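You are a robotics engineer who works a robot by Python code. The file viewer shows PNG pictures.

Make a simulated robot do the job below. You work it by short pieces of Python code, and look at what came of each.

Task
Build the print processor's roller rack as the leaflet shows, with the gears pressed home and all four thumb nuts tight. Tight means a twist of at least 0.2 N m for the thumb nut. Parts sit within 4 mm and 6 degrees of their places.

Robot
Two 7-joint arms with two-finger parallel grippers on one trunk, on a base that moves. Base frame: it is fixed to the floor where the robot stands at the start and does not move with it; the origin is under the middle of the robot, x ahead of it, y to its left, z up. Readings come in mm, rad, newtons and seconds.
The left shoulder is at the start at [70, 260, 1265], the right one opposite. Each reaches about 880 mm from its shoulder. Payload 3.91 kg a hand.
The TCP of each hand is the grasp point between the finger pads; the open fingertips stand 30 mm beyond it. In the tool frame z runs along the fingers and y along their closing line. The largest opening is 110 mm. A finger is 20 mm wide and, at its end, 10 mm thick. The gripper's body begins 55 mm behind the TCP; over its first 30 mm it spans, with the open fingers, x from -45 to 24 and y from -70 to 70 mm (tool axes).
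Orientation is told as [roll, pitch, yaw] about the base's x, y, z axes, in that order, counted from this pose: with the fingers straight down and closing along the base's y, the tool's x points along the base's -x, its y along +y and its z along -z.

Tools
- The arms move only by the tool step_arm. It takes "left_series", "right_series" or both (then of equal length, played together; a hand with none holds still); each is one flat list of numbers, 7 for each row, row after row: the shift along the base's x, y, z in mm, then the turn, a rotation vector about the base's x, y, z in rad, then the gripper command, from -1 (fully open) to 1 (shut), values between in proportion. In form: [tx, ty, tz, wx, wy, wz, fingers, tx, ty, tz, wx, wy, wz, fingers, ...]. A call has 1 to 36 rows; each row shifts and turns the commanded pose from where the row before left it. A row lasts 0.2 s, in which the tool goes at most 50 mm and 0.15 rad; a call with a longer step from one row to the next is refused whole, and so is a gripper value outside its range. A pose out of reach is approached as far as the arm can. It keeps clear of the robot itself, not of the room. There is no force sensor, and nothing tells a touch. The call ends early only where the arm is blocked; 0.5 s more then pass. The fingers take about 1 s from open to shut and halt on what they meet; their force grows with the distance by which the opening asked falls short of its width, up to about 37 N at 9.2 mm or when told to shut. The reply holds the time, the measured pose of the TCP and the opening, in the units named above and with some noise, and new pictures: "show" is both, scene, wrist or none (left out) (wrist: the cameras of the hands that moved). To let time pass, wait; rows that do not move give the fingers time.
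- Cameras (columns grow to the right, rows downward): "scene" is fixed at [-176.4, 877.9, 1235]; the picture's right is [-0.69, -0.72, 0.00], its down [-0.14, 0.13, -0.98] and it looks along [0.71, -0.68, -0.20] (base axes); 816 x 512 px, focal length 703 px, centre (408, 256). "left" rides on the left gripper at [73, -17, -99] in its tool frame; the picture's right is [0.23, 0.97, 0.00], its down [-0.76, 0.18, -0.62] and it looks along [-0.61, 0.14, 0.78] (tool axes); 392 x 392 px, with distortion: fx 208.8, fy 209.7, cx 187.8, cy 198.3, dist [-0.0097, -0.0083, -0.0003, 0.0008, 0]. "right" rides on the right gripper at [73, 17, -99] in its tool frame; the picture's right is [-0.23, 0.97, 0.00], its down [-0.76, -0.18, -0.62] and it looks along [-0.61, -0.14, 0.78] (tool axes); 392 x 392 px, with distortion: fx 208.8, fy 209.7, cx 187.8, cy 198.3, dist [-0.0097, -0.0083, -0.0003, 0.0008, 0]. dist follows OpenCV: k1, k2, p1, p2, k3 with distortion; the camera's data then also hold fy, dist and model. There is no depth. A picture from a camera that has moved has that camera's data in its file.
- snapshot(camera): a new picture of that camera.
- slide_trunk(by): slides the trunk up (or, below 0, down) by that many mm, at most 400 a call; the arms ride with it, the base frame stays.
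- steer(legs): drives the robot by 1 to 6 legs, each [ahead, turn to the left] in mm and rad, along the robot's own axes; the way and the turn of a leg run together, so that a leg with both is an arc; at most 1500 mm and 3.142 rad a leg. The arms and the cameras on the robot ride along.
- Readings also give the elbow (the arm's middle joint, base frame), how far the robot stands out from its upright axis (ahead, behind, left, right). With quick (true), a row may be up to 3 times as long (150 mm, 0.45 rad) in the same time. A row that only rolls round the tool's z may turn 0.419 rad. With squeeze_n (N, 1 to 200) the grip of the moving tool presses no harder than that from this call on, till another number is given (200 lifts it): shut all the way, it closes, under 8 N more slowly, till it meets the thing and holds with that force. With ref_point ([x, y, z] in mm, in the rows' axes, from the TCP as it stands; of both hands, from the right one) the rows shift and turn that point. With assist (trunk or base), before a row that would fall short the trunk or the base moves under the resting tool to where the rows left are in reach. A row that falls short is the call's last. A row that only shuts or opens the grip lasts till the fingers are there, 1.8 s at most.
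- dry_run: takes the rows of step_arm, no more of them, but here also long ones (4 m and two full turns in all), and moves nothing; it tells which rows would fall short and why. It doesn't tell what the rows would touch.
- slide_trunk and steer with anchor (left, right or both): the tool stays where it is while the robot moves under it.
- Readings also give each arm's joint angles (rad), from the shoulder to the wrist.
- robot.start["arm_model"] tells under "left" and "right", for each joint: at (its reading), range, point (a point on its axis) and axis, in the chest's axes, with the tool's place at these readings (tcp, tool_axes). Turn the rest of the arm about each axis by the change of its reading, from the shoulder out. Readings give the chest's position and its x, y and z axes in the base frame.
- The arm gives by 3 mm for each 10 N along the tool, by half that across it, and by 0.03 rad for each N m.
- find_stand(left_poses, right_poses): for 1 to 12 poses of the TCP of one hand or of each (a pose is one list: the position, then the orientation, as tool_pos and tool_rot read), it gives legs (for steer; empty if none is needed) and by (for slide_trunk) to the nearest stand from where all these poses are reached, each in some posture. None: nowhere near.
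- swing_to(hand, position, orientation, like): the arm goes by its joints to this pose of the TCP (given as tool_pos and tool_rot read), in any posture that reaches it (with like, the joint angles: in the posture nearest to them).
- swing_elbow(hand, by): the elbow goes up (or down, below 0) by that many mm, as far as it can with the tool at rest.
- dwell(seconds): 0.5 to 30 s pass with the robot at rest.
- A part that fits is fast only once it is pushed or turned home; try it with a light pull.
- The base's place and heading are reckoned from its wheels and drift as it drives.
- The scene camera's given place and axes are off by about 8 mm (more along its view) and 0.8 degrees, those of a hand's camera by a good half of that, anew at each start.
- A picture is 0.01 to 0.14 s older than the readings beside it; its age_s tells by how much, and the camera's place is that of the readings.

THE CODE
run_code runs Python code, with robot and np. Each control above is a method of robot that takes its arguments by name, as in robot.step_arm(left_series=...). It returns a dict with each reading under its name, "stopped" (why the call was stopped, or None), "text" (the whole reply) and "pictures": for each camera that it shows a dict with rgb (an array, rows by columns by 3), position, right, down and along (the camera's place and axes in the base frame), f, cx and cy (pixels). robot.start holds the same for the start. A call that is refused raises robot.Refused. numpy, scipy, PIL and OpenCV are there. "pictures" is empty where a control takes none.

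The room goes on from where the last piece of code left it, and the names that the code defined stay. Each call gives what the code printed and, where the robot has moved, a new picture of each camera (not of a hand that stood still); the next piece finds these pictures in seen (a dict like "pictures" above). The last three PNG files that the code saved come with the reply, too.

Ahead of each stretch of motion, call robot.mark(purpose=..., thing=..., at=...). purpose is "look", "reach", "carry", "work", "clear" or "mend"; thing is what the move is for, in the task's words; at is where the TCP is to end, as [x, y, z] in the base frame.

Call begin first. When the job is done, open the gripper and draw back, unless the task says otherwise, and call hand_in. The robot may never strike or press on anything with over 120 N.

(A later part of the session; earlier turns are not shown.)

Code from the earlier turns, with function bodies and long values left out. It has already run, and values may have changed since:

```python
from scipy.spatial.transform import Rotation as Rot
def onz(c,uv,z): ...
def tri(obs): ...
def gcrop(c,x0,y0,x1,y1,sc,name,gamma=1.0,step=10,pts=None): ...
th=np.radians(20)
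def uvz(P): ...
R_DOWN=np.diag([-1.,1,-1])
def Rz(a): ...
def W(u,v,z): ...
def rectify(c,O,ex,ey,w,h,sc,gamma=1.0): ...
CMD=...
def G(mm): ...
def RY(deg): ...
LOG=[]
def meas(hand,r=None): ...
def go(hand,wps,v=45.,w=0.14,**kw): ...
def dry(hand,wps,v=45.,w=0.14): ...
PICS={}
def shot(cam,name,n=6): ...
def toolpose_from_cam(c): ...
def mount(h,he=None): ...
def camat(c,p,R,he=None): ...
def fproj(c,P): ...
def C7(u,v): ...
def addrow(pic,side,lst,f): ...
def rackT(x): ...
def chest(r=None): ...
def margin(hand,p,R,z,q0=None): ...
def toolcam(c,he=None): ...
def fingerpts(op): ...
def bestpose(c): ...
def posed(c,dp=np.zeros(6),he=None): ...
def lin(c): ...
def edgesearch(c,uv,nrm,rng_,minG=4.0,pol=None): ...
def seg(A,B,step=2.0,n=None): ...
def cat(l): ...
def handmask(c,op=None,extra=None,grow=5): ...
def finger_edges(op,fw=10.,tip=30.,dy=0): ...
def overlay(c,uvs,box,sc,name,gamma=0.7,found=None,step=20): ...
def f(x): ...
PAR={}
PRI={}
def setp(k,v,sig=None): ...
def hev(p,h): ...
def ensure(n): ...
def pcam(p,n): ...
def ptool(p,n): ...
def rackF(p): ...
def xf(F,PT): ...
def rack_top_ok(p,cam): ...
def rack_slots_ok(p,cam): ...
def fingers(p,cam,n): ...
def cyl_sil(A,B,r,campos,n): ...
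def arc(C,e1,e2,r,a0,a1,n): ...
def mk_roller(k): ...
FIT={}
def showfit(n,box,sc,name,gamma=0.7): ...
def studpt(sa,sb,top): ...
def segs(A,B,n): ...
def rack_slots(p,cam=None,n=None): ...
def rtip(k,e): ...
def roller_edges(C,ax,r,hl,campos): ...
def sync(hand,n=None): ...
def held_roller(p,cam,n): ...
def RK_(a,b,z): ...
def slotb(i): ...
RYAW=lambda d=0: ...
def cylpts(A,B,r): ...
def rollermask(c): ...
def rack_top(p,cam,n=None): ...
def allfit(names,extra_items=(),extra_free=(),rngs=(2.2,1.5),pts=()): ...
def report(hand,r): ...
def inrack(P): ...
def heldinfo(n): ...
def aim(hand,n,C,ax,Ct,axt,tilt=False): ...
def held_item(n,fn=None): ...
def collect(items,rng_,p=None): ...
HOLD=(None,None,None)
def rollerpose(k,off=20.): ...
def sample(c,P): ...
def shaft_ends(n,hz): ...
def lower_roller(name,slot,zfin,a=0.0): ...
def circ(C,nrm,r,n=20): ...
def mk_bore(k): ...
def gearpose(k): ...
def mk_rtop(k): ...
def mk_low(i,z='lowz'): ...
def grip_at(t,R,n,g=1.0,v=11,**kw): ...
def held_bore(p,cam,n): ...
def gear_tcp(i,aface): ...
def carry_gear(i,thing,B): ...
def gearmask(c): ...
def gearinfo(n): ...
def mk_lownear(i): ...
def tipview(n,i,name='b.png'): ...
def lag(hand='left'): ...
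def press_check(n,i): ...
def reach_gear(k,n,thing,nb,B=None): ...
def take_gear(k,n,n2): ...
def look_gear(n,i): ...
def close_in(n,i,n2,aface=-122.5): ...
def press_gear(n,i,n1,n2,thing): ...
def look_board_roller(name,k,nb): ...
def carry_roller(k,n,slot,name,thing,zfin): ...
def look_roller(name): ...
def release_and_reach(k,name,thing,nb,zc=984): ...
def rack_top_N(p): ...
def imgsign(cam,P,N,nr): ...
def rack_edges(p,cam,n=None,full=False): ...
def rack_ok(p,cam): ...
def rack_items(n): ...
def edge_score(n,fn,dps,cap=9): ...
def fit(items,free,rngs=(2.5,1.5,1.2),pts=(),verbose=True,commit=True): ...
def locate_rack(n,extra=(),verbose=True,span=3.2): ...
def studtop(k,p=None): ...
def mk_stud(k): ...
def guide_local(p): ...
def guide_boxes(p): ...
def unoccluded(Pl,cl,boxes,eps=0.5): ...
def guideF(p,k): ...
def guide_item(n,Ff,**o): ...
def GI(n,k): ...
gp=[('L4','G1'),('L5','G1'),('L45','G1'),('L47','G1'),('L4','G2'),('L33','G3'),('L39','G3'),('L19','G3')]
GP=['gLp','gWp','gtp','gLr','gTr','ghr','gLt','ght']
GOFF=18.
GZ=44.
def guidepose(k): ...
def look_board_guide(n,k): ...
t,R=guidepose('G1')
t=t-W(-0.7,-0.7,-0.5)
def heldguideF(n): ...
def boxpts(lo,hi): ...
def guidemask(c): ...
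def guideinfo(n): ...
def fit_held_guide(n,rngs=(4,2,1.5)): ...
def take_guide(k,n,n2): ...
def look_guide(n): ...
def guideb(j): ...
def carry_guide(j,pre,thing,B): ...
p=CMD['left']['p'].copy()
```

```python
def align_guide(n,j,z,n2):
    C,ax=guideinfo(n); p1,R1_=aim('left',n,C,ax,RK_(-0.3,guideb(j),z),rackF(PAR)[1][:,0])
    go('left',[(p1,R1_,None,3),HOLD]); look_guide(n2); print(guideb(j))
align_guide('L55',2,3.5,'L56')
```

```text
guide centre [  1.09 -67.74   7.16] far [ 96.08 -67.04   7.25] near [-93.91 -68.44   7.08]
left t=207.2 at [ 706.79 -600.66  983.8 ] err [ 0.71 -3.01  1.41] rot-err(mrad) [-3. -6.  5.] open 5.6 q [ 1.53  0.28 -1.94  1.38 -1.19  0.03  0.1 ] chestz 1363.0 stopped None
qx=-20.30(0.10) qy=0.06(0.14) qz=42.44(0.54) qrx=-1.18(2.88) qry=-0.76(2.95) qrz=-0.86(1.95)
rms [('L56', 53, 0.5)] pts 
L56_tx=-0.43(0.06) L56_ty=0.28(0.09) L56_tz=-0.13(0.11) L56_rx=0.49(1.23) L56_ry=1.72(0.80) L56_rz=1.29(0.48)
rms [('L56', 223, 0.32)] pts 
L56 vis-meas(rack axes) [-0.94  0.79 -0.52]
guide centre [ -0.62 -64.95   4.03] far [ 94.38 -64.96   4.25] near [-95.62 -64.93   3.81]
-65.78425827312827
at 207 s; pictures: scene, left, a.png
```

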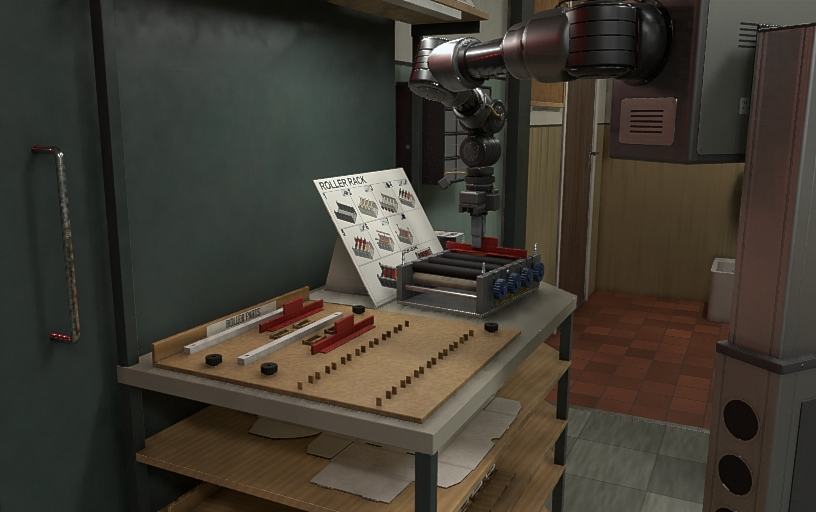

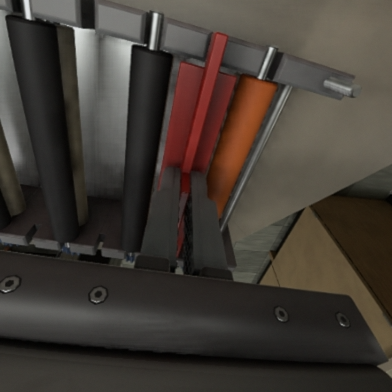

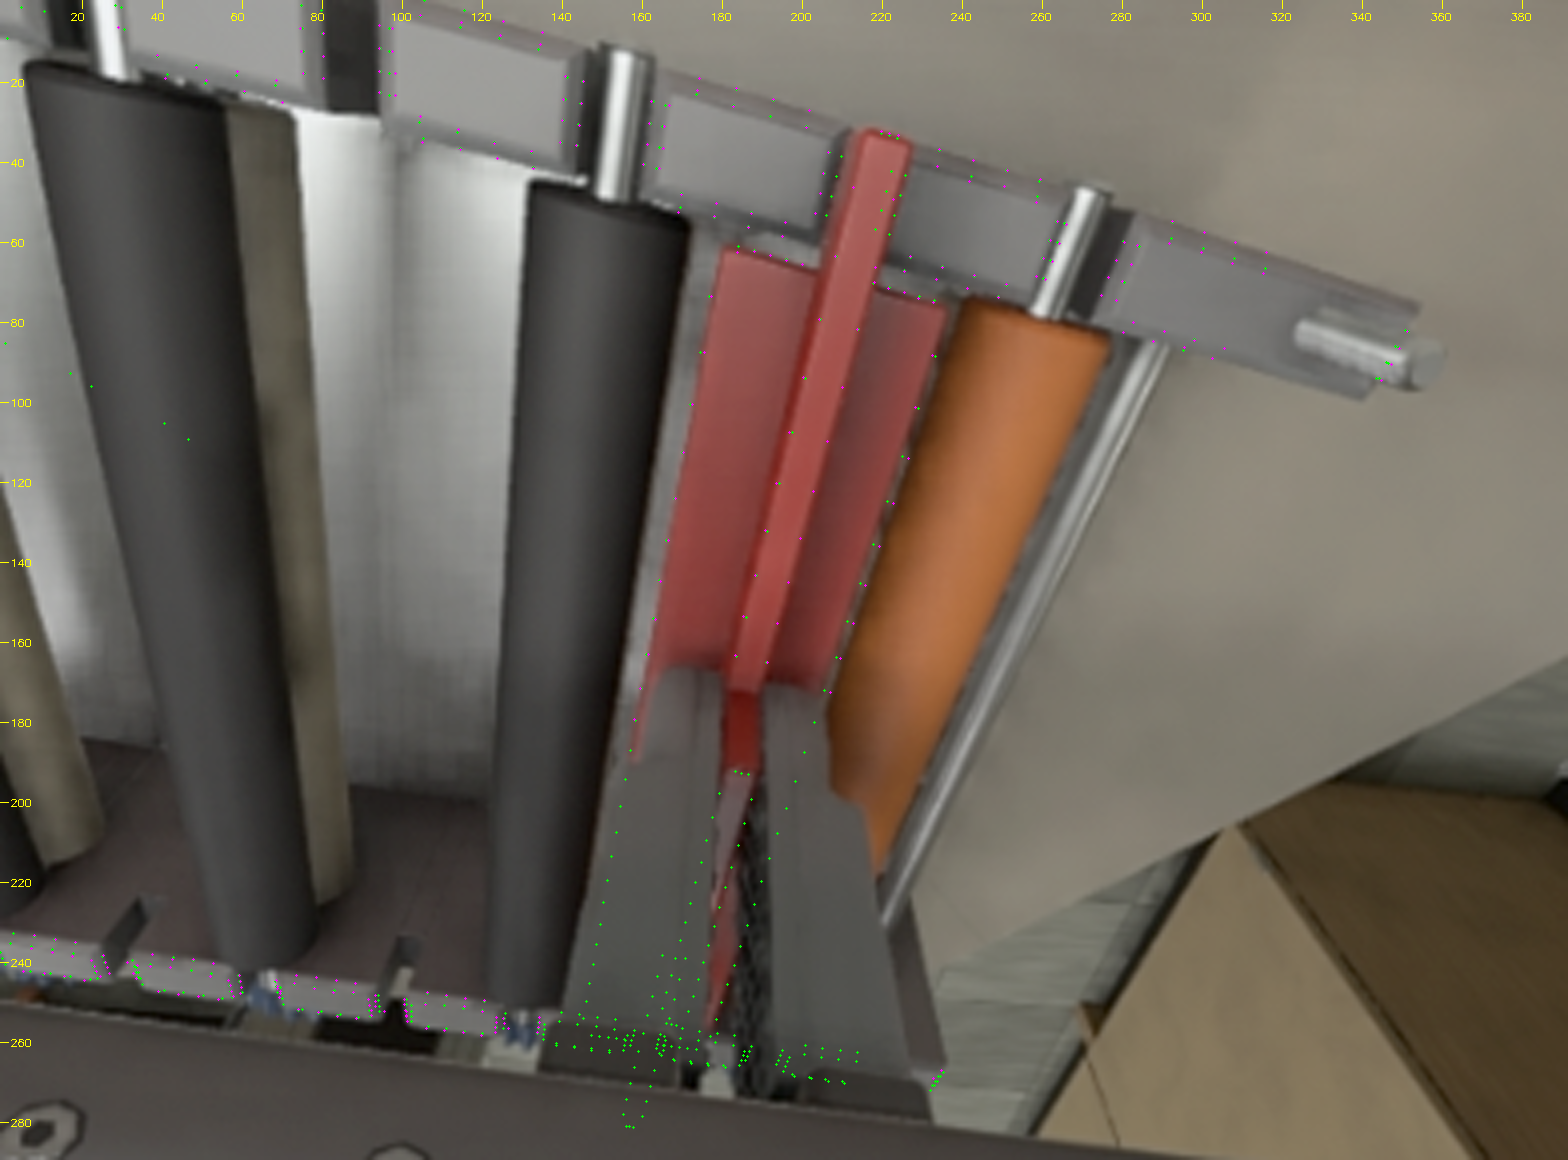

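```python
def lower_guide(n,j,n2):
    C,ax=guideinfo(n); l0=lag(); p1,R1_=aim('left',n,C,ax,RK_(-0.4,guideb(j),0),rackF(PAR)[1][:,0]); z0=inrack(C)[2]
    go('left',[(p1+[0,0,min(z0,2.5)],R1_,None,2.5),(p1+[0,0,-5],None,None,2.5)]); l=lag(); print('lag',l0,l)
    if l[2]-l0[2]>2.8: look_guide(n2); raise RuntimeError('guide does not enter')
    go('left',[(p1+[0,0,-16.8],None,None,4),HOLD]); print('lag',lag()); look_guide(n2)
lower_guide('L56',2,'L57')
```

```text
guide centre [ -0.62 -64.95   4.03] far [ 94.38 -64.96   4.25] near [-95.62 -64.93   3.81]
left t=208.2 at [ 706.1  -599.34  975.5 ] err [-0.11 -0.84  2.13] rot-err(mrad) [-5. -6.  7.] open 5.6 q [ 1.51  0.27 -1.95  1.37 -1.18  0.02  0.1 ] chestz 1363.0 stopped None
lag [ 1.02 -2.92  1.41] [-0.02 -0.85  2.13]
left t=209.2 at [ 704.51 -600.79  963.2 ] err [-1.7  -2.28  1.63] rot-err(mrad) [-3. -6.  5.] open 5.6 q [ 1.5   0.27 -1.95  1.35 -1.16  0.01  0.08] chestz 1363.0 stopped None
lag [-1.46 -2.44  1.63]
qx=-20.44(0.09) qy=0.09(0.14) qz=43.15(0.50) qrx=-0.58(2.83) qry=-0.28(2.93) qrz=-0.79(1.97)
rms [('L57', 53, 0.39)] pts 
L57_tx=0.24(0.06) L57_ty=0.81(0.09) L57_tz=0.03(0.17) L57_rx=-0.59(1.38) L57_ry=-0.19(1.48) L57_rz=-0.44(0.68)
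rms [('L57', 112, 0.29)] pts 
L57 vis-meas(rack axes) [0.72 0.73 0.88]
guide centre [ -1.34 -65.45 -15.89] far [ 93.66 -65.54 -15.59] near [-96.34 -65.36 -16.18]
at 209 s; pictures: scene, left, a.png
```

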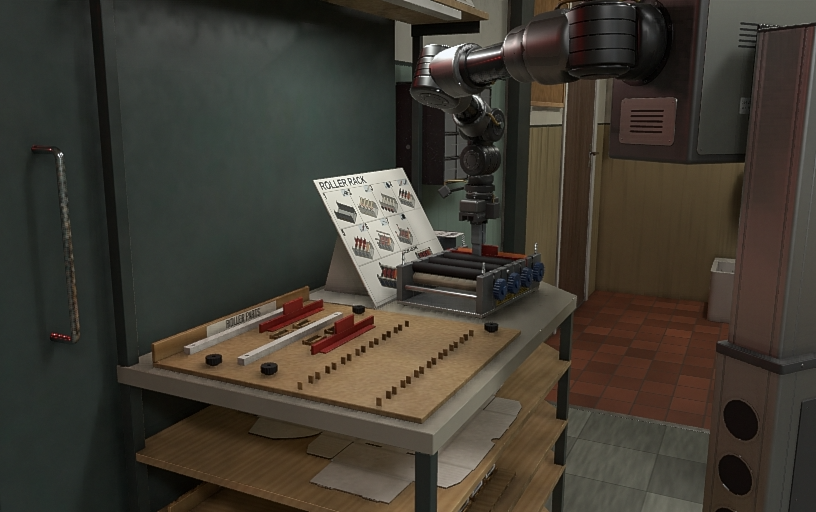

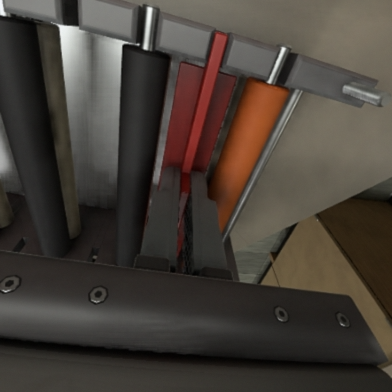

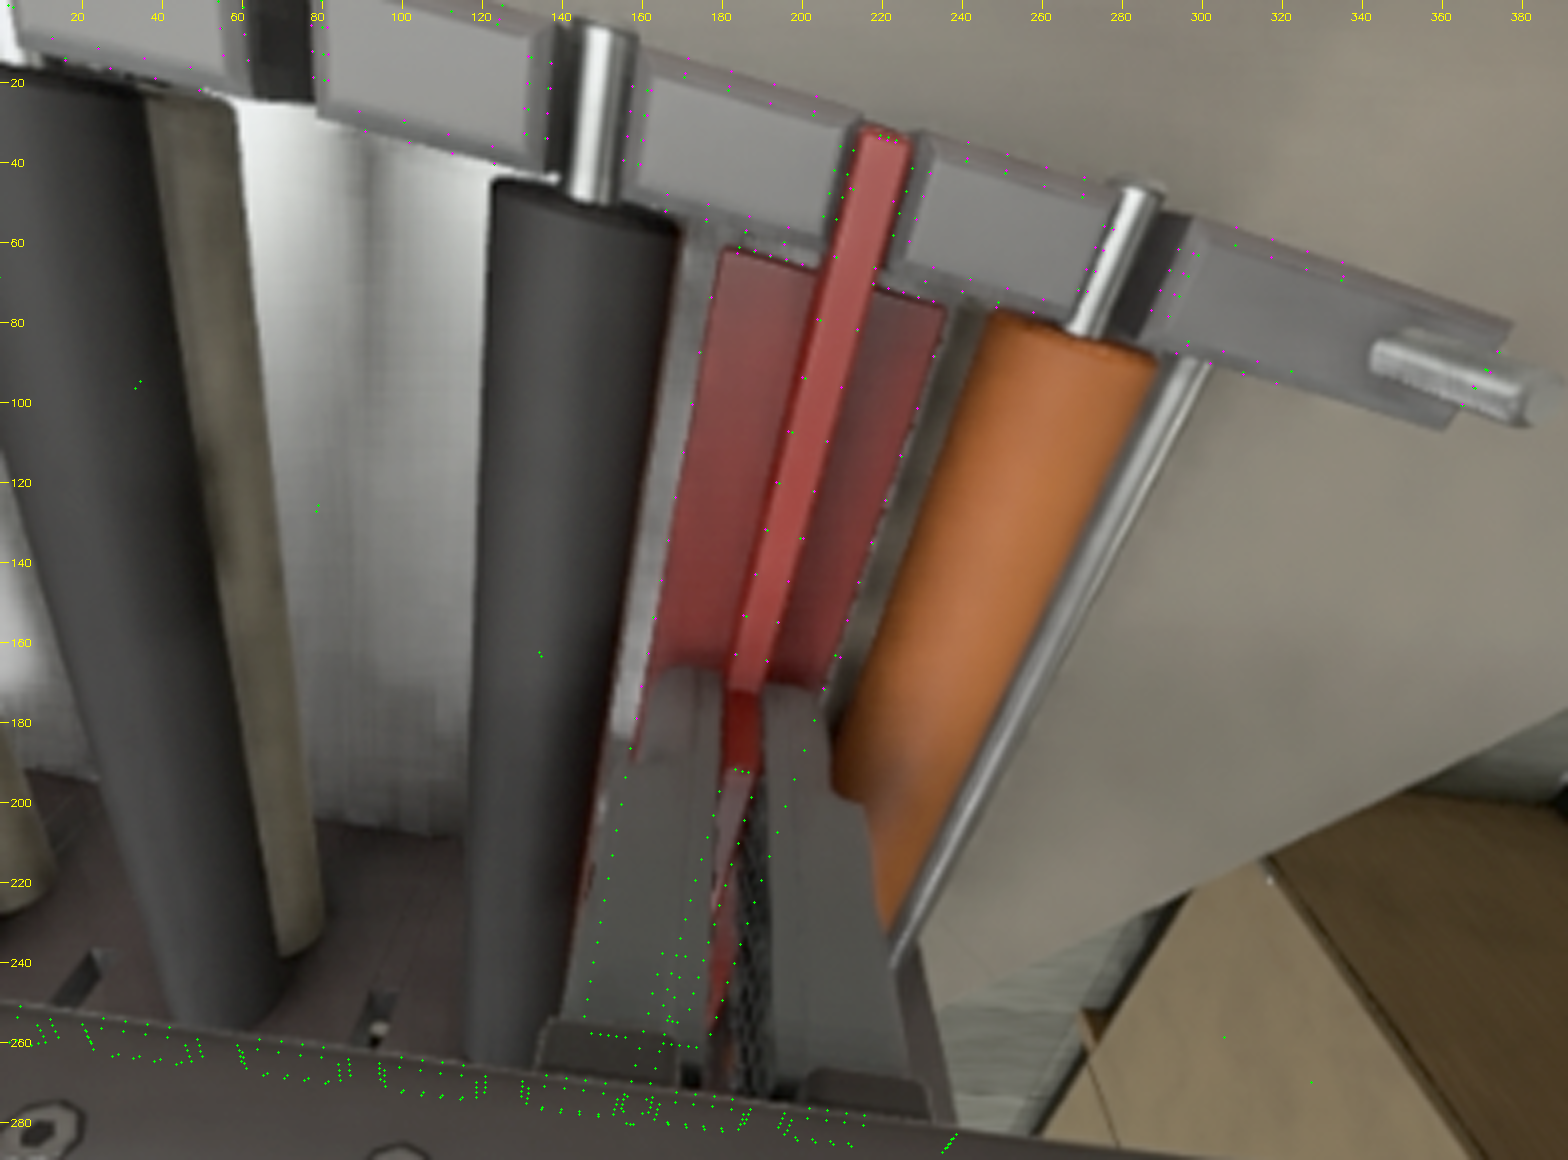

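```python
import inspect
print([ (k,round(v,2)) for k,v in PAR.items() if not k.startswith('L') and not k.startswith('S') and not k.startswith('R')])
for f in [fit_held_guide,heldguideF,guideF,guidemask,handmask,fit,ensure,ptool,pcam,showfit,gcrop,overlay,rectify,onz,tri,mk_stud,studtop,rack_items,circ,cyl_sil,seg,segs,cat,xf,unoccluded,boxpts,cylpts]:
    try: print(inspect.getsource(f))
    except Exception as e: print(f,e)
c=shot('scene','S3'); gcrop(c,250,200,816,512,2,'a.png')
```

```text
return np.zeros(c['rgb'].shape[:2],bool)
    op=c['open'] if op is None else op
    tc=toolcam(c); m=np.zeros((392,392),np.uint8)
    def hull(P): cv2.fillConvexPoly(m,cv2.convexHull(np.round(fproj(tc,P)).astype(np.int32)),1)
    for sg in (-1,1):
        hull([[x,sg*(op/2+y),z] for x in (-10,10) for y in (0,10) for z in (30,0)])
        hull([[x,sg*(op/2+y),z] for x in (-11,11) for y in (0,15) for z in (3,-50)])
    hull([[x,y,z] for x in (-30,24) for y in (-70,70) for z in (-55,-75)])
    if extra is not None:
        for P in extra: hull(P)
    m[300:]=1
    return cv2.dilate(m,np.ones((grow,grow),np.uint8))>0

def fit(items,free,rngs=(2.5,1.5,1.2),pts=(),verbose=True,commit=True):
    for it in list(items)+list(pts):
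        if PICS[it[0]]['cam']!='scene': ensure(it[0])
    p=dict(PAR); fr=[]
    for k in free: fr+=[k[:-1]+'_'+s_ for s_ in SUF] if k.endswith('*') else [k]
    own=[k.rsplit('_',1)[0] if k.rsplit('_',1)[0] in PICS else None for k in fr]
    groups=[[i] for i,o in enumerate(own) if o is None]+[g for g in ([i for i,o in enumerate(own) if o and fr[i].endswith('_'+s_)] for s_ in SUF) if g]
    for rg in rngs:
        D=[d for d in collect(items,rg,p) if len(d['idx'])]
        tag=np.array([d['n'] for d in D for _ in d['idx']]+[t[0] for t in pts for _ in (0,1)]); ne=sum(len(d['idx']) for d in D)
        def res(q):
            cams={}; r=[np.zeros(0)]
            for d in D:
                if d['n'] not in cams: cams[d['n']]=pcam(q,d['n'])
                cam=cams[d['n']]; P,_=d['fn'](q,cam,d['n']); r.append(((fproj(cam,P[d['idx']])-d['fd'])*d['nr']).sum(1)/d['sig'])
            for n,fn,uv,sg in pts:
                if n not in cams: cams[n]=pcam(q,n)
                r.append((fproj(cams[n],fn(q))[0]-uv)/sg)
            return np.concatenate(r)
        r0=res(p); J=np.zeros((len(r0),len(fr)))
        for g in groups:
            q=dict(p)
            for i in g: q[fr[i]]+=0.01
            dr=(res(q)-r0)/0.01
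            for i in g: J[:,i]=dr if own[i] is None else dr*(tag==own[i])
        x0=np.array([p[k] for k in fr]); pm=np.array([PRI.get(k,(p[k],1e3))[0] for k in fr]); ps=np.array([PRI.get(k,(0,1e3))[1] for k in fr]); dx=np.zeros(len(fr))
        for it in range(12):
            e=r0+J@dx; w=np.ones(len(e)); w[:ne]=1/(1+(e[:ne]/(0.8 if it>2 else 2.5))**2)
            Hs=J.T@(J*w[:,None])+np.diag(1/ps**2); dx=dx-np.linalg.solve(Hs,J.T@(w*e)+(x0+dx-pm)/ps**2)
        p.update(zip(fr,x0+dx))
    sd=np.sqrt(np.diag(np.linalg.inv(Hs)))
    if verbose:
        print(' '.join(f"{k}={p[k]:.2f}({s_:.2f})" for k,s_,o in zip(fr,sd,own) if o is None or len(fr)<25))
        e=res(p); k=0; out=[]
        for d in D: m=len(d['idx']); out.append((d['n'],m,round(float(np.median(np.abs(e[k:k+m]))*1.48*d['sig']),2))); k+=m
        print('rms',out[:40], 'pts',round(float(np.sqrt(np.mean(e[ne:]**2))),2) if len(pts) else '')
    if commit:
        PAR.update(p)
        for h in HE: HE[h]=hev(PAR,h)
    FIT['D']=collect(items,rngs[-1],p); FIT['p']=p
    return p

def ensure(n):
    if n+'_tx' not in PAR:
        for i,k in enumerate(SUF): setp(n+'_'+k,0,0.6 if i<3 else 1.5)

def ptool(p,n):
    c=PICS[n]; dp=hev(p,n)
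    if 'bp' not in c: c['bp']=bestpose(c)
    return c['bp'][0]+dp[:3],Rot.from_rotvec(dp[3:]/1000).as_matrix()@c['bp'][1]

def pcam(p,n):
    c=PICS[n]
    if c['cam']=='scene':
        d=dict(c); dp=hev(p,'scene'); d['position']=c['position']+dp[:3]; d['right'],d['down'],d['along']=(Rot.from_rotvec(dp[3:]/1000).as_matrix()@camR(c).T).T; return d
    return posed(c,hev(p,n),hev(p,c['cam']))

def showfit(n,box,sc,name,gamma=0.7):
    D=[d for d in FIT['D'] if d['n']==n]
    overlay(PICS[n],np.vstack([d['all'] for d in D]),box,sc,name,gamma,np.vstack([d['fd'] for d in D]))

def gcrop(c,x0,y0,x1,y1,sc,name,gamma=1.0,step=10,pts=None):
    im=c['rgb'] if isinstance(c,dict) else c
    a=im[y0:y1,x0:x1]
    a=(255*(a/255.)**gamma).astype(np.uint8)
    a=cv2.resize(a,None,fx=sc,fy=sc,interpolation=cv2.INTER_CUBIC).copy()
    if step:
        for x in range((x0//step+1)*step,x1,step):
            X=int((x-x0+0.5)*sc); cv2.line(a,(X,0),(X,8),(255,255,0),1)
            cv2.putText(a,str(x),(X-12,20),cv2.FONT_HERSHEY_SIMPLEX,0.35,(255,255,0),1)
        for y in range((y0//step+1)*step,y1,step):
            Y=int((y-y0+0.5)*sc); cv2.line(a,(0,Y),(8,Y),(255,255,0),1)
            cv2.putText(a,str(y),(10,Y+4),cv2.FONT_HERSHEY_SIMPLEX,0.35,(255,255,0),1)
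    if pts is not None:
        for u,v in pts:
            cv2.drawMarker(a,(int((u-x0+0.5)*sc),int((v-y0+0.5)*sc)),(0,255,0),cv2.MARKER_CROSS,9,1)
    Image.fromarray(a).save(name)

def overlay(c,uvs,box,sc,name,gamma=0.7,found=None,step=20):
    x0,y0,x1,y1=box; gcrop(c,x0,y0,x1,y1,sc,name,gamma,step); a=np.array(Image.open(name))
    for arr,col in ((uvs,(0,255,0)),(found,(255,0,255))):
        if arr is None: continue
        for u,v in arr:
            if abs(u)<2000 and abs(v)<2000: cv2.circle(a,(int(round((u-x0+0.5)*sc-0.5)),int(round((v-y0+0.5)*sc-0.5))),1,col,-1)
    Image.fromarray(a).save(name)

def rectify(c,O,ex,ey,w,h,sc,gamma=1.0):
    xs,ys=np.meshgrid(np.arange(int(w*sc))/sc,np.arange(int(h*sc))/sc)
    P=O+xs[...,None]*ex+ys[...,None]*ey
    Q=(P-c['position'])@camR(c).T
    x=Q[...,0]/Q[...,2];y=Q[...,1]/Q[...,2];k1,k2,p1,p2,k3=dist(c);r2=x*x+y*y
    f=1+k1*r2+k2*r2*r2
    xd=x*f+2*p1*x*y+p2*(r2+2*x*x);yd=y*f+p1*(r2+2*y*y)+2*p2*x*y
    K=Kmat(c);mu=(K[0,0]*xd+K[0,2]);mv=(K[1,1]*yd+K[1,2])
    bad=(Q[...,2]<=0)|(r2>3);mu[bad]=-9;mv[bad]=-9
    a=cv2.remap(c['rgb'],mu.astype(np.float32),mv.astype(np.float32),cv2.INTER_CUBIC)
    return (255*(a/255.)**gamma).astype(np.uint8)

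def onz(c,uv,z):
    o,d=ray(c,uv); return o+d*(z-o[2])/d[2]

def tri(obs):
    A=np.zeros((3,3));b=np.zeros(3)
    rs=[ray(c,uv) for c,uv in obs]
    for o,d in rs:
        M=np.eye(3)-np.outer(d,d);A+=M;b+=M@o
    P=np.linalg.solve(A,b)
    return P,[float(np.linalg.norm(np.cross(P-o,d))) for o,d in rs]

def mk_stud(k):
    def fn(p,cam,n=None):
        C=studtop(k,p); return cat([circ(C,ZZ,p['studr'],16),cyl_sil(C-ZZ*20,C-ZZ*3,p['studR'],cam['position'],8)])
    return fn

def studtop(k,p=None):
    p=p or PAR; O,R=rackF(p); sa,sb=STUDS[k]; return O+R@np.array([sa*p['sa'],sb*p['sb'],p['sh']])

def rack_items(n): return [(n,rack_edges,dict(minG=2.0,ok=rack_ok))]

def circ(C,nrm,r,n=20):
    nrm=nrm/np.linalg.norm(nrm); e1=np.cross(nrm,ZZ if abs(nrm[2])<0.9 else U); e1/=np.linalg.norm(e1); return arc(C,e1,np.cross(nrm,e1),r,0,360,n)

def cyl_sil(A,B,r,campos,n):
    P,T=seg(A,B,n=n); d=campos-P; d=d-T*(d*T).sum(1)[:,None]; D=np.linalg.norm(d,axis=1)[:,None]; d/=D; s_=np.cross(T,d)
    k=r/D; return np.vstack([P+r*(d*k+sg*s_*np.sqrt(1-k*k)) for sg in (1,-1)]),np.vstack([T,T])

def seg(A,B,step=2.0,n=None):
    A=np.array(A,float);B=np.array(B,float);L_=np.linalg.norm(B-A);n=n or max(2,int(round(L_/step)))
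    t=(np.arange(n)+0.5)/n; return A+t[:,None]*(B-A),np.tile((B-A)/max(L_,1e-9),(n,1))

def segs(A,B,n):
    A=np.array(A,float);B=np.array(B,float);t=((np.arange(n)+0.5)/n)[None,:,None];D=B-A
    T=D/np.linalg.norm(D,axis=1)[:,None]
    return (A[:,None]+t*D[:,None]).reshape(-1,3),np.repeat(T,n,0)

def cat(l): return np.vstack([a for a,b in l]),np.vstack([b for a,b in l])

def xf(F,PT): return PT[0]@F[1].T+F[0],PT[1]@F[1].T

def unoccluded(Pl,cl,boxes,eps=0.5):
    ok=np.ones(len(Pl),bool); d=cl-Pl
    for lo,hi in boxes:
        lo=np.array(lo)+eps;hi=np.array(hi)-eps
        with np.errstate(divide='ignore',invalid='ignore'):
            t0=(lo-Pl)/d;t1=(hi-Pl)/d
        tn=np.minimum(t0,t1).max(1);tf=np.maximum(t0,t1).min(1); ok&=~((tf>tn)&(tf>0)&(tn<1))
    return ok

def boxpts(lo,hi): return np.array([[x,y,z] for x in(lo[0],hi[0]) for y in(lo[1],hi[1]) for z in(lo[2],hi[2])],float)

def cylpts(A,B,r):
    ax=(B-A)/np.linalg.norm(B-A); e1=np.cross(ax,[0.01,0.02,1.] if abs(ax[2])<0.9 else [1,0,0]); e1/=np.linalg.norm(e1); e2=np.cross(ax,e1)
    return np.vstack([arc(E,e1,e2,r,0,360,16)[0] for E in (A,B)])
at 209 s; pictures: a.png
```

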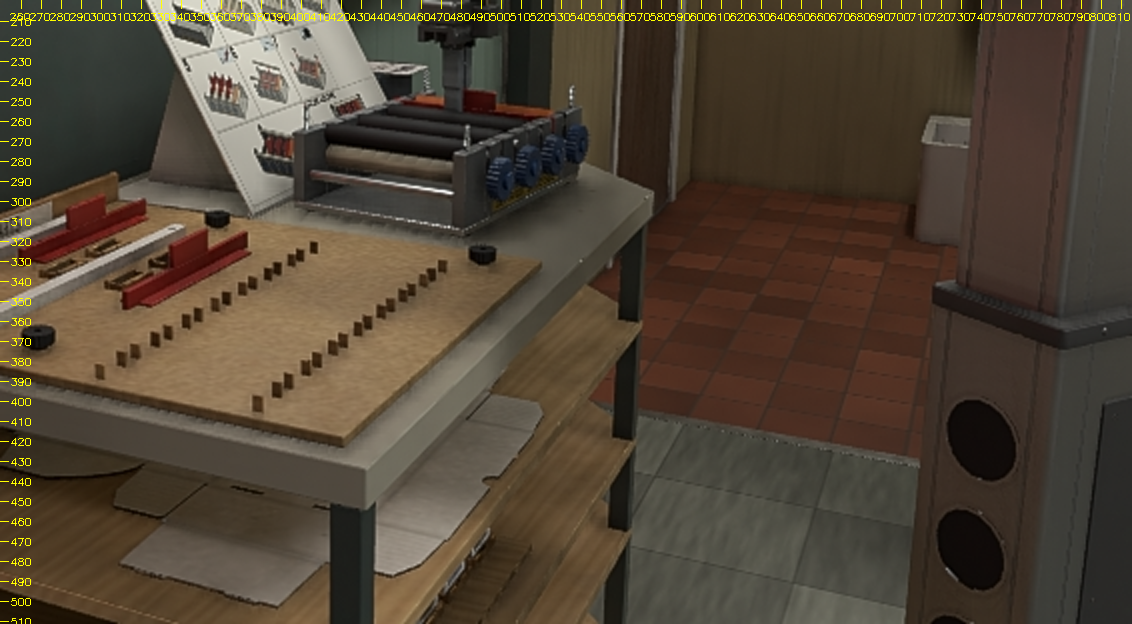

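```python
print([ (k,round(float(v),2)) for k,v in PAR.items() if not (k.rsplit('_',1)[0] in PICS)])
for h,c,r in LOG[-12:]:
    print(h,uvz(c['p']),round(np.degrees(np.arctan2(*( (c['R']@R_DOWN.T)[[1,0],0])))-20,1),c['g'],r['clock'], uvz(np.array(r['left_tool_pos'])-c['p']))
```

```text
[('left_tx', 4.32), ('right_tx', 0.0), ('left_ty', 2.44), ('right_ty', 0.0), ('left_tz', 10.2), ('right_tz', 0.0), ('left_rx', -4.13), ('right_rx', 0.0), ('left_ry', 7.74), ('right_ry', 0.0), ('left_rz', -1.99), ('right_rz', 0.0), ('ru', 693.15), ('rv', -533.27), ('rz', 936.75), ('ryaw', -5.9), ('rrx', 0.0), ('rry', 0.0), ('ai', 87.86), ('ao', 101.76), ('pitch', 65.78), ('hl', 149.76), ('wd', 8.92), ('ws', 6.99), ('ch', 0.62), ('dd', 37.35), ('ds', 16.73), ('sb', 134.68), ('sh', 25.54), ('fw', 9.7), ('fdy', 0.27), ('scene_tx', -0.52), ('scene_ty', 11.55), ('scene_tz', 9.7), ('scene_rx', -2.58), ('scene_ry', 0.92), ('scene_rz', 3.52), ('rollz', 870.02), ('r1u', 644.69), ('r1v', -227.64), ('r1yaw', 0.35), ('r2u', 643.85), ('r2v', -181.8), ('r2yaw', 0.34), ('r3u', 644.09), ('r3v', -135.64), ('r3yaw', 0.37), ('r4u', 643.23), ('r4v', -89.27), ('r4yaw', 0.61), ('r5u', 643.21), ('r5v', -44.21), ('r5yaw', 0.29), ('r6u', 641.56), ('r6v', 2.0), ('r6yaw', 0.26), ('sshaft', 101.98), ('lshaft', 120.08), ('rollr', 11.72), ('rollhl', 85.8), ('hx', -22.17), ('hy', -0.06), ('hz', 23.15), ('hyaw', 2.82), ('hpit', -0.14), ('r7u', 642.77), ('r7v', 48.55), ('r7yaw', 0.32), ('r8u', 641.45), ('r8v', 93.76), ('r8yaw', 0.37), ('gz', 880.25), ('borer', 3.95), ('g1u', 818.01), ('g1v', -155.27), ('g2u', 818.14), ('g2v', -84.84), ('g3u', 887.72), ('g3v', -154.61), ('g4u', 887.71), ('g4v', -84.6), ('lowz', -32.2), ('lb0', 0.17), ('la0', -0.06), ('lb1', 0.49), ('la1', -1.22), ('lb2', 0.17), ('la2', -1.27), ('lb3', -0.66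), ('la3', -1.18), ('bx', 14.46), ('by', -0.13), ('bz', 20.21), ('uz0', -8.3), ('uz1', -8.3), ('uz2', -12.62), ('uz3', -8.3), ('zt', 0.85), ('cw', 1.71), ('studr', 2.85), ('sa', 94.81), ('studR', 2.95), ('bz0', 858.3), ('gLp', 86.49), ('gWp', 16.19), ('gtp', 1.69), ('gLr', 101.48), ('gTr', 2.39), ('ghr', 16.41), ('gLt', 29.08), ('ght', 37.69), ('G1u', 698.45), ('G1v', -278.34), ('G1yaw', -6.52), ('G2u', 774.17), ('G2v', -125.96), ('G2yaw', 89.86), ('G3u', 926.39), ('G3v', -182.89), ('G3yaw', 89.86), ('qx', -20.44), ('qy', 0.09), ('qz', 43.15), ('qrx', -0.58), ('qry', -0.28), ('qrz', -0.79)]
left [665.24 -88.84 903.74] -179.7 0.34545454545454546 188.1 [-1.23  0.73 -0.44]
left [666.22 -89.96 892.44] -179.7 1.0 189.5 [-1.51 -0.32 -0.44]
left [ 703.94 -632.24  975.49] -186.0 1.0 193.9 [-1.2  -1.75  2.31]
left [ 705.33 -631.67  949.78] -186.1 1.0 195.4 [ 1.17 -2.51  1.22]
left [ 705.33 -631.67  984.  ] -186.1 0.34545454545454546 196.7 [-0.53  0.13  0.9 ]
left [ 716.37 -279.46  936.8 ] -186.4 0.6 199.7 [-0.48 -0.57  1.5 ]
left [ 716.77 -280.07  910.68] -186.5 0.6 200.8 [-2.11  1.01  2.12]
left [ 718.4  -281.65  900.06] -186.5 1.0 202.3 [-0.89 -1.85  0.74]
left [ 707.27 -599.59  986.06] -185.9 1.0 206.2 [ 0.61 -2.74  0.04]
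left [ 706.07 -597.65  982.39] -186.3 1.0 207.2 [ 0.71 -3.01  1.41]
left [ 706.21 -598.5   973.37] -186.3 1.0 208.2 [-0.11 -0.84  2.13]
left [ 706.21 -598.5   961.57] -186.3 1.0 209.2 [-1.7  -2.28  1.63]
at 209 s; pictures: none, as the robot has not moved
```

```python
def leave_guide(thing):
    p=CMD['left']['p'].copy()
    robot.mark(purpose='clear',thing=thing,at=list(p+[0,0,45]))
    go('left',[(None,None,G(14)),(p+[0,0,12],None,None,12),(p+[0,0,45],None,None,33)],quiet=True)
    return p
t,R=guidepose('G2'); print(uvz(t))
p=CMD['left']['p'].copy()
wps=[(W(735,-330,1005),RY(-120),G(22)),(W(768,-150,985),RY(-93),None),(t+[0,0,48],R,None,35),(t+[0,0,34],None,None,12),HOLD]
print(dry('left',[(p+[0,0,45],None,None)]+wps))
leave_guide('first guide')
robot.mark(purpose='reach',thing='second guide',at=list(t))
go('left',wps)
look_board_guide('L58','G2')
```

```text
[ 774.21 -107.96  902.3 ]
every row is in reach
left t=214.8 at [ 772.67 -107.98  936.7 ] err [-1.54 -0.02  0.4 ] rot-err(mrad) [0. 4. 1.] open 22.1 q [ 1.46  1.46 -2.06  1.77 -0.98 -0.12  0.93] chestz 1358.4 stopped None
G2u=775.47(0.07) G2v=-124.91(0.11) G2yaw=89.94(0.07)
rms [('L58', 115, 0.56)] pts 
tool-target [-2.8  -1.35 34.85]
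at 215 s; pictures: scene, left, a.png
```

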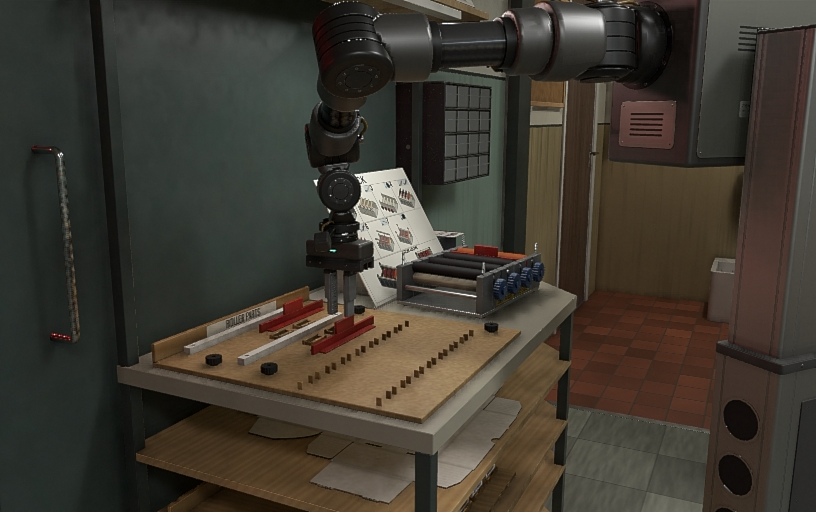

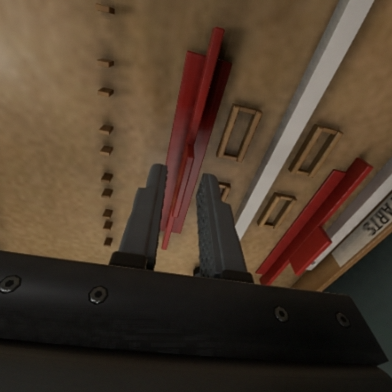

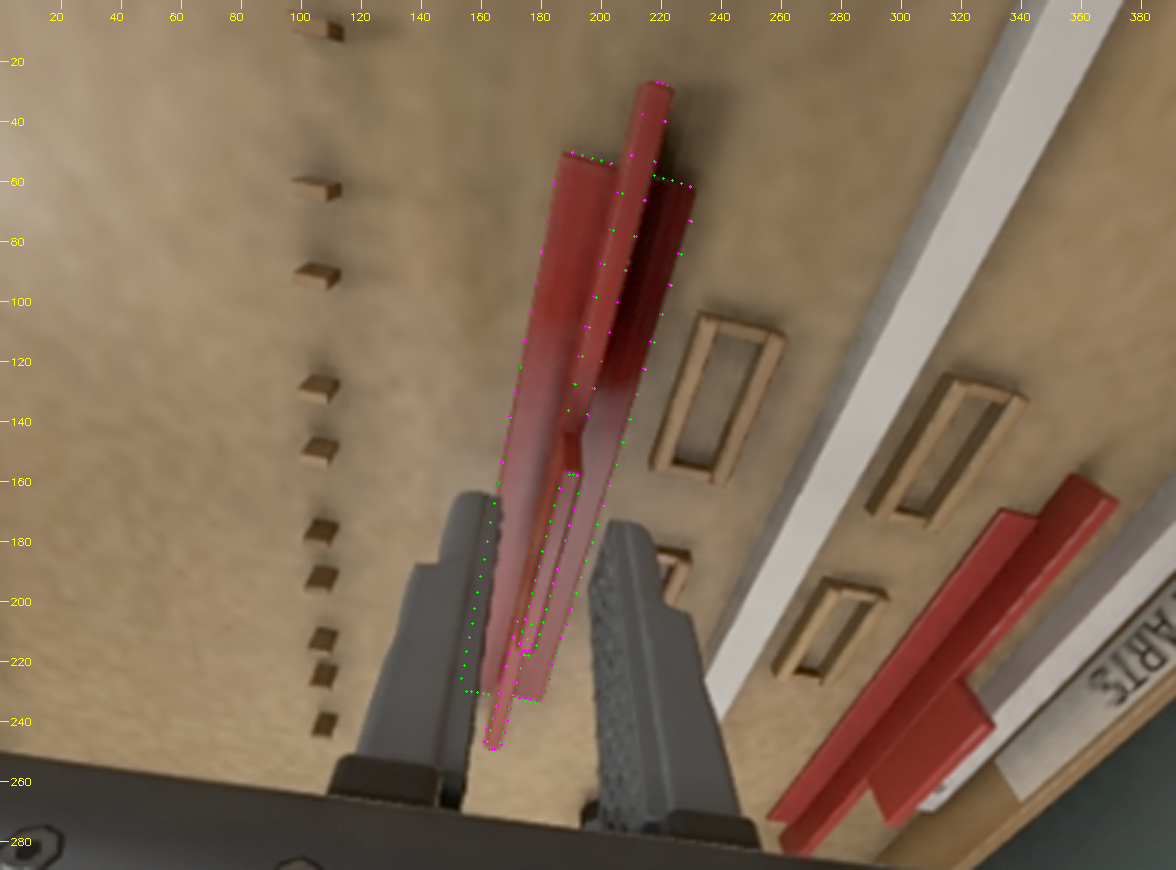

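```python
take_guide('G2','L58','L59'); showfit('L59',(0,0,392,290),3,'a.png')
```

```text
left t=217.3 at [ 773.94 -106.53  901.8 ] err [-0.56  0.19  1.91] rot-err(mrad) [-2.  4.  9.] open 5.1 q [ 1.36  1.41 -2.09  1.7  -0.85 -0.11  0.92] chestz 1358.4 stopped None
grip offset [-1.53  0.1  -0.05]
expected [-18.45   1.84  43.75]
qx=-19.15(0.10) qy=0.06(0.14) qz=43.68(0.52) qrx=1.49(2.88) qry=-0.14(2.95) qrz=0.37(2.00)
rms [('L59', 49, 0.63)] pts
at 217 s; pictures: scene, left, a.png
```

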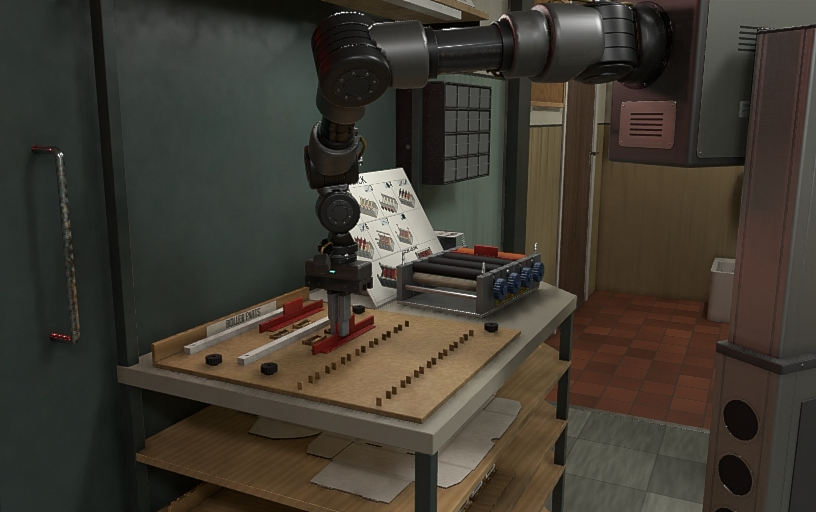

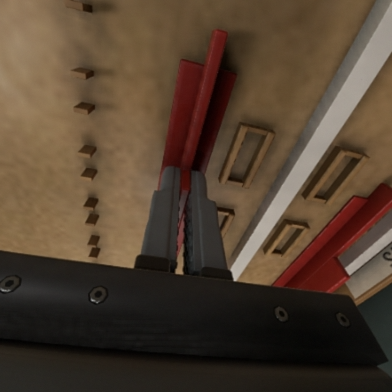

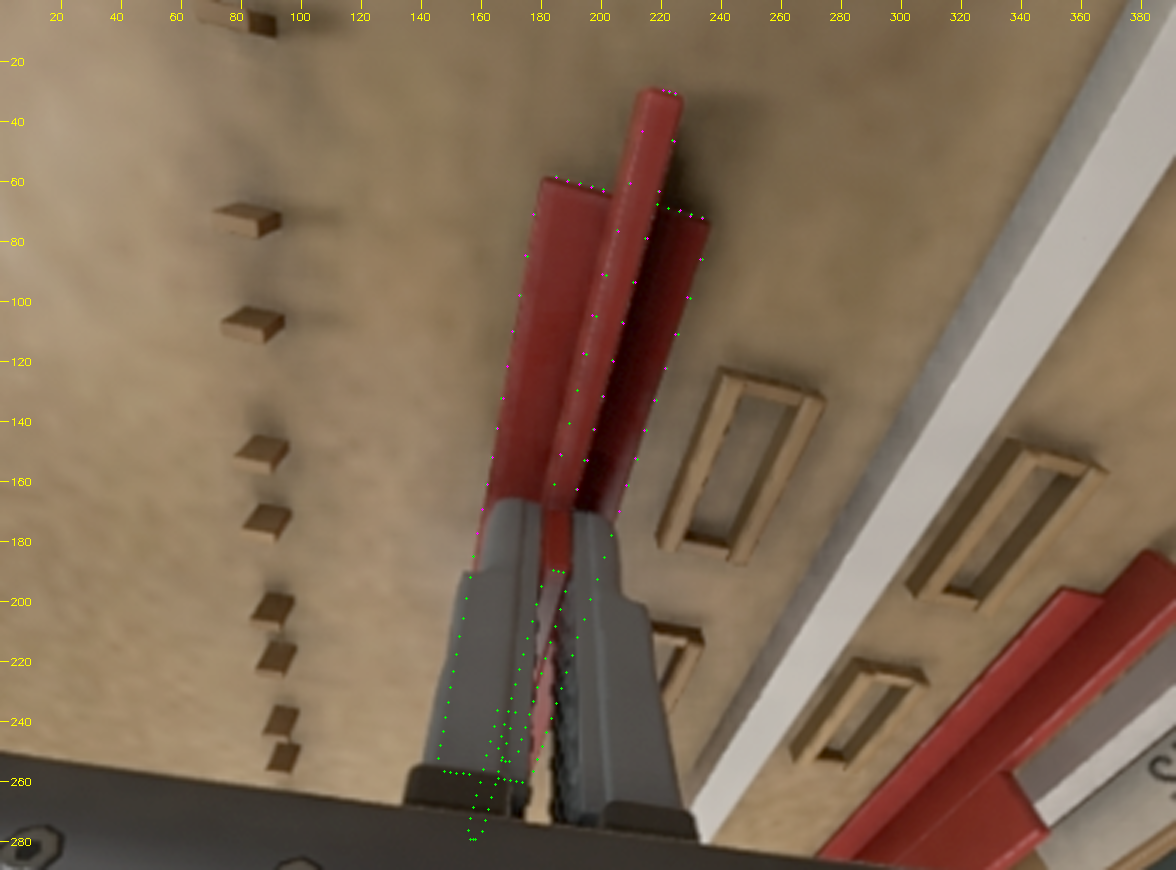

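```python
p=CMD['left']['p'].copy()
BG=W(0,-2.0,0.8)
carry_guide(1,[(p+[0,0,8],None,None,8),(p+[0,0,40],None,None,32),(W(758,-170,985),RY(-122),None),(W(735,-290,1015),RY(-168),None)],'second guide',BG)
look_guide('L60'); print(guideb(1))
```

```text
every row is in reach
left t=222.7 at [ 710.98 -534.18  987.1 ] err [-1.22 -0.95  0.47] rot-err(mrad) [-4. -1.  3.] open 5.0 q [ 1.52  0.46 -1.91  1.6  -1.21 -0.06  0.13] chestz 1365.0 stopped None
qx=-19.34(0.10) qy=-0.01(0.14) qz=43.86(0.54) qrx=-1.56(2.87) qry=-0.44(2.95) qrz=-1.57(1.93)
rms [('L60', 53, 0.28)] pts 
L60_tx=-0.12(0.05) L60_ty=-0.18(0.08) L60_tz=-0.10(0.08) L60_rx=0.11(0.84) L60_ry=-0.34(0.71) L60_rz=0.84(0.41)
rms [('L60', 275, 0.29)] pts 
L60 vis-meas(rack axes) [0.25 0.02 0.07]
guide centre [-1.23  0.73  6.55] far [93.77  1.28  6.59] near [-96.22   0.18   6.51]
0.0
at 223 s; pictures: scene, left, a.png
```

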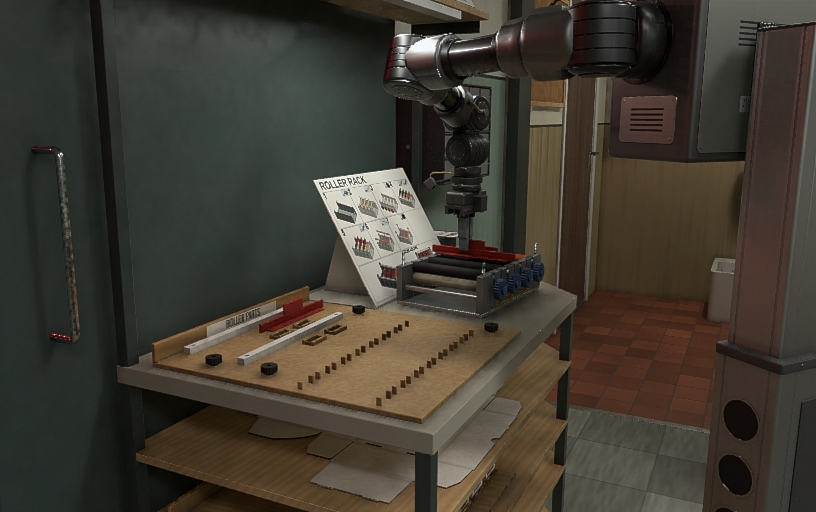

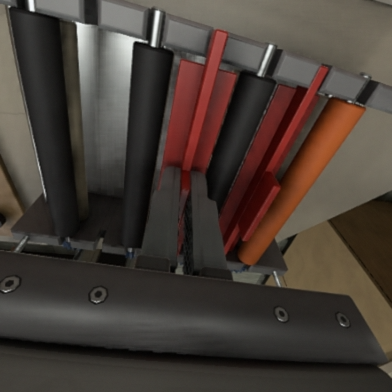

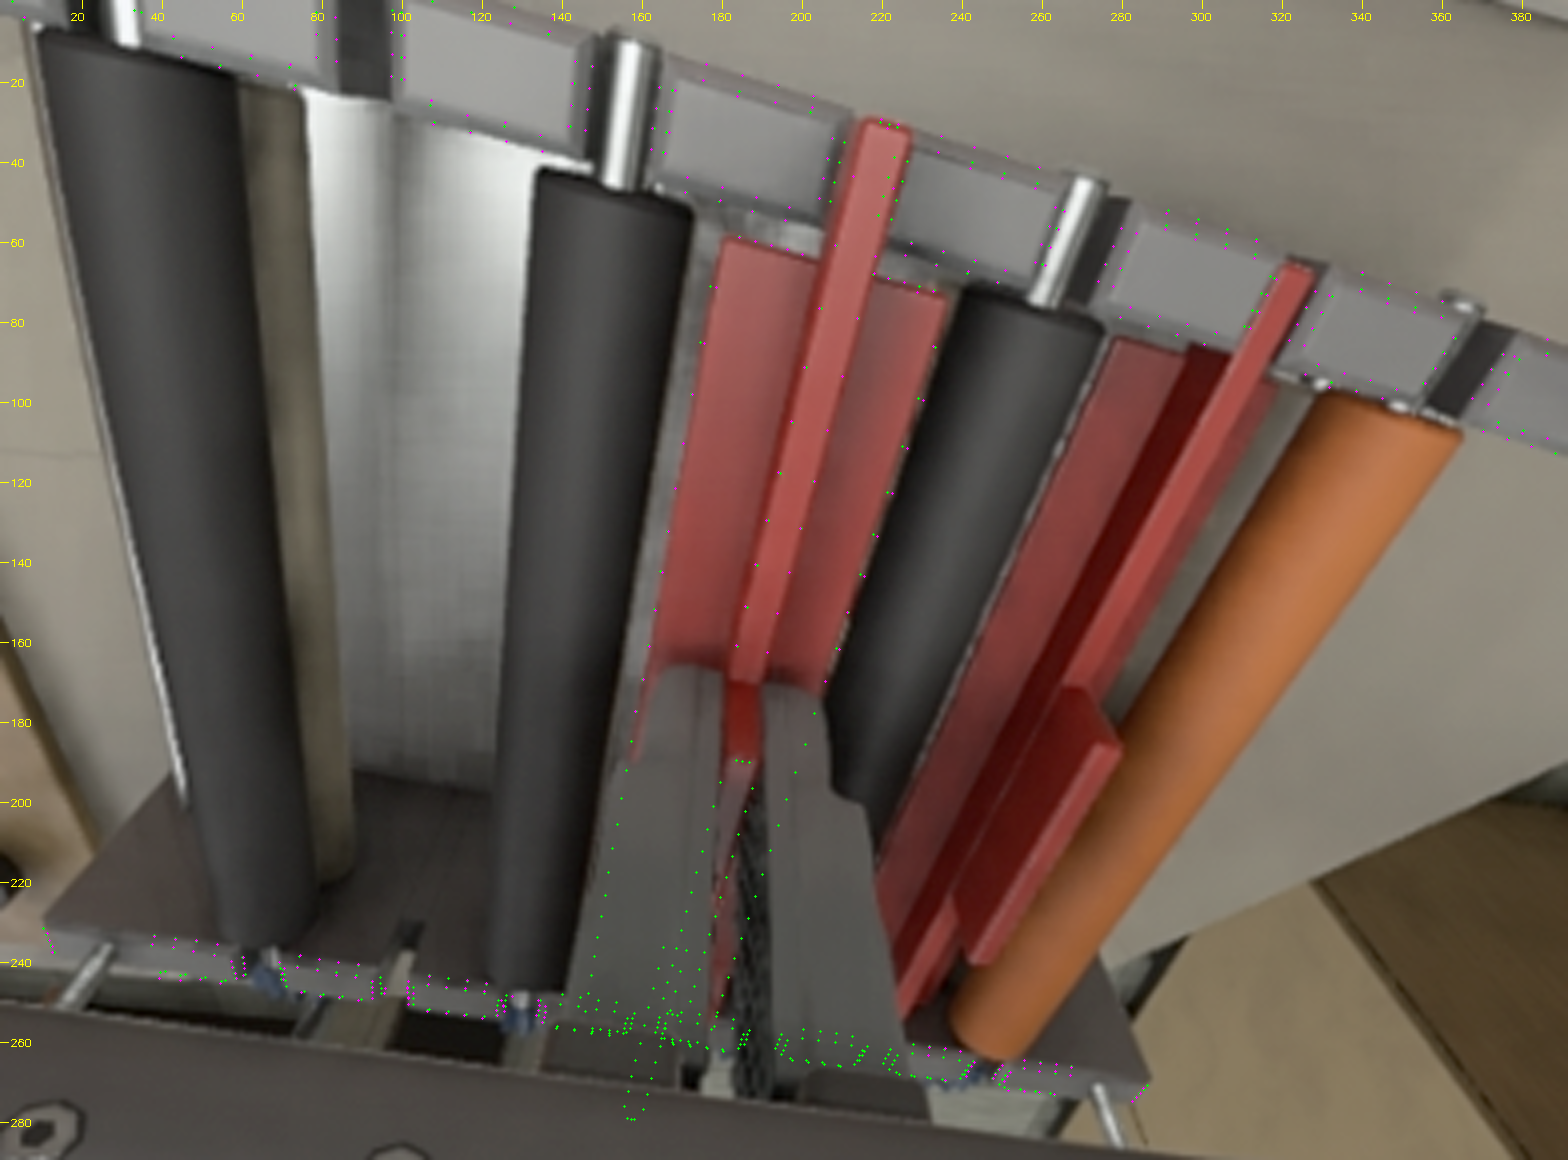

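```python
align_guide('L60',1,3.0,'L61')
```

```text
guide centre [-1.23  0.73  6.55] far [93.77  1.28  6.59] near [-96.22   0.18   6.51]
left t=223.3 at [ 713.11 -534.75  983.9 ] err [ 0.08 -0.58  0.82] rot-err(mrad) [-1. -2. -1.] open 5.0 q [ 1.52  0.45 -1.91  1.59 -1.2  -0.06  0.11] chestz 1365.0 stopped None
qx=-19.23(0.10) qy=-0.03(0.14) qz=43.64(0.52) qrx=-1.63(2.84) qry=-0.41(2.95) qrz=-1.44(1.94)
rms [('L61', 53, 0.38)] pts 
L61_tx=-1.06(0.05) L61_ty=0.07(0.07) L61_tz=0.23(0.08) L61_rx=-0.81(0.83) L61_ry=-0.22(0.67) L61_rz=5.47(0.40)
rms [('L61', 282, 0.29)] pts 
L61 vis-meas(rack axes) [-1.07 -0.44  0.54]
guide centre [-0.27  0.04  4.04] far [94.73  0.16  4.05] near [-95.27  -0.08   4.02]
0.0
at 223 s; pictures: scene, left, a.png
```

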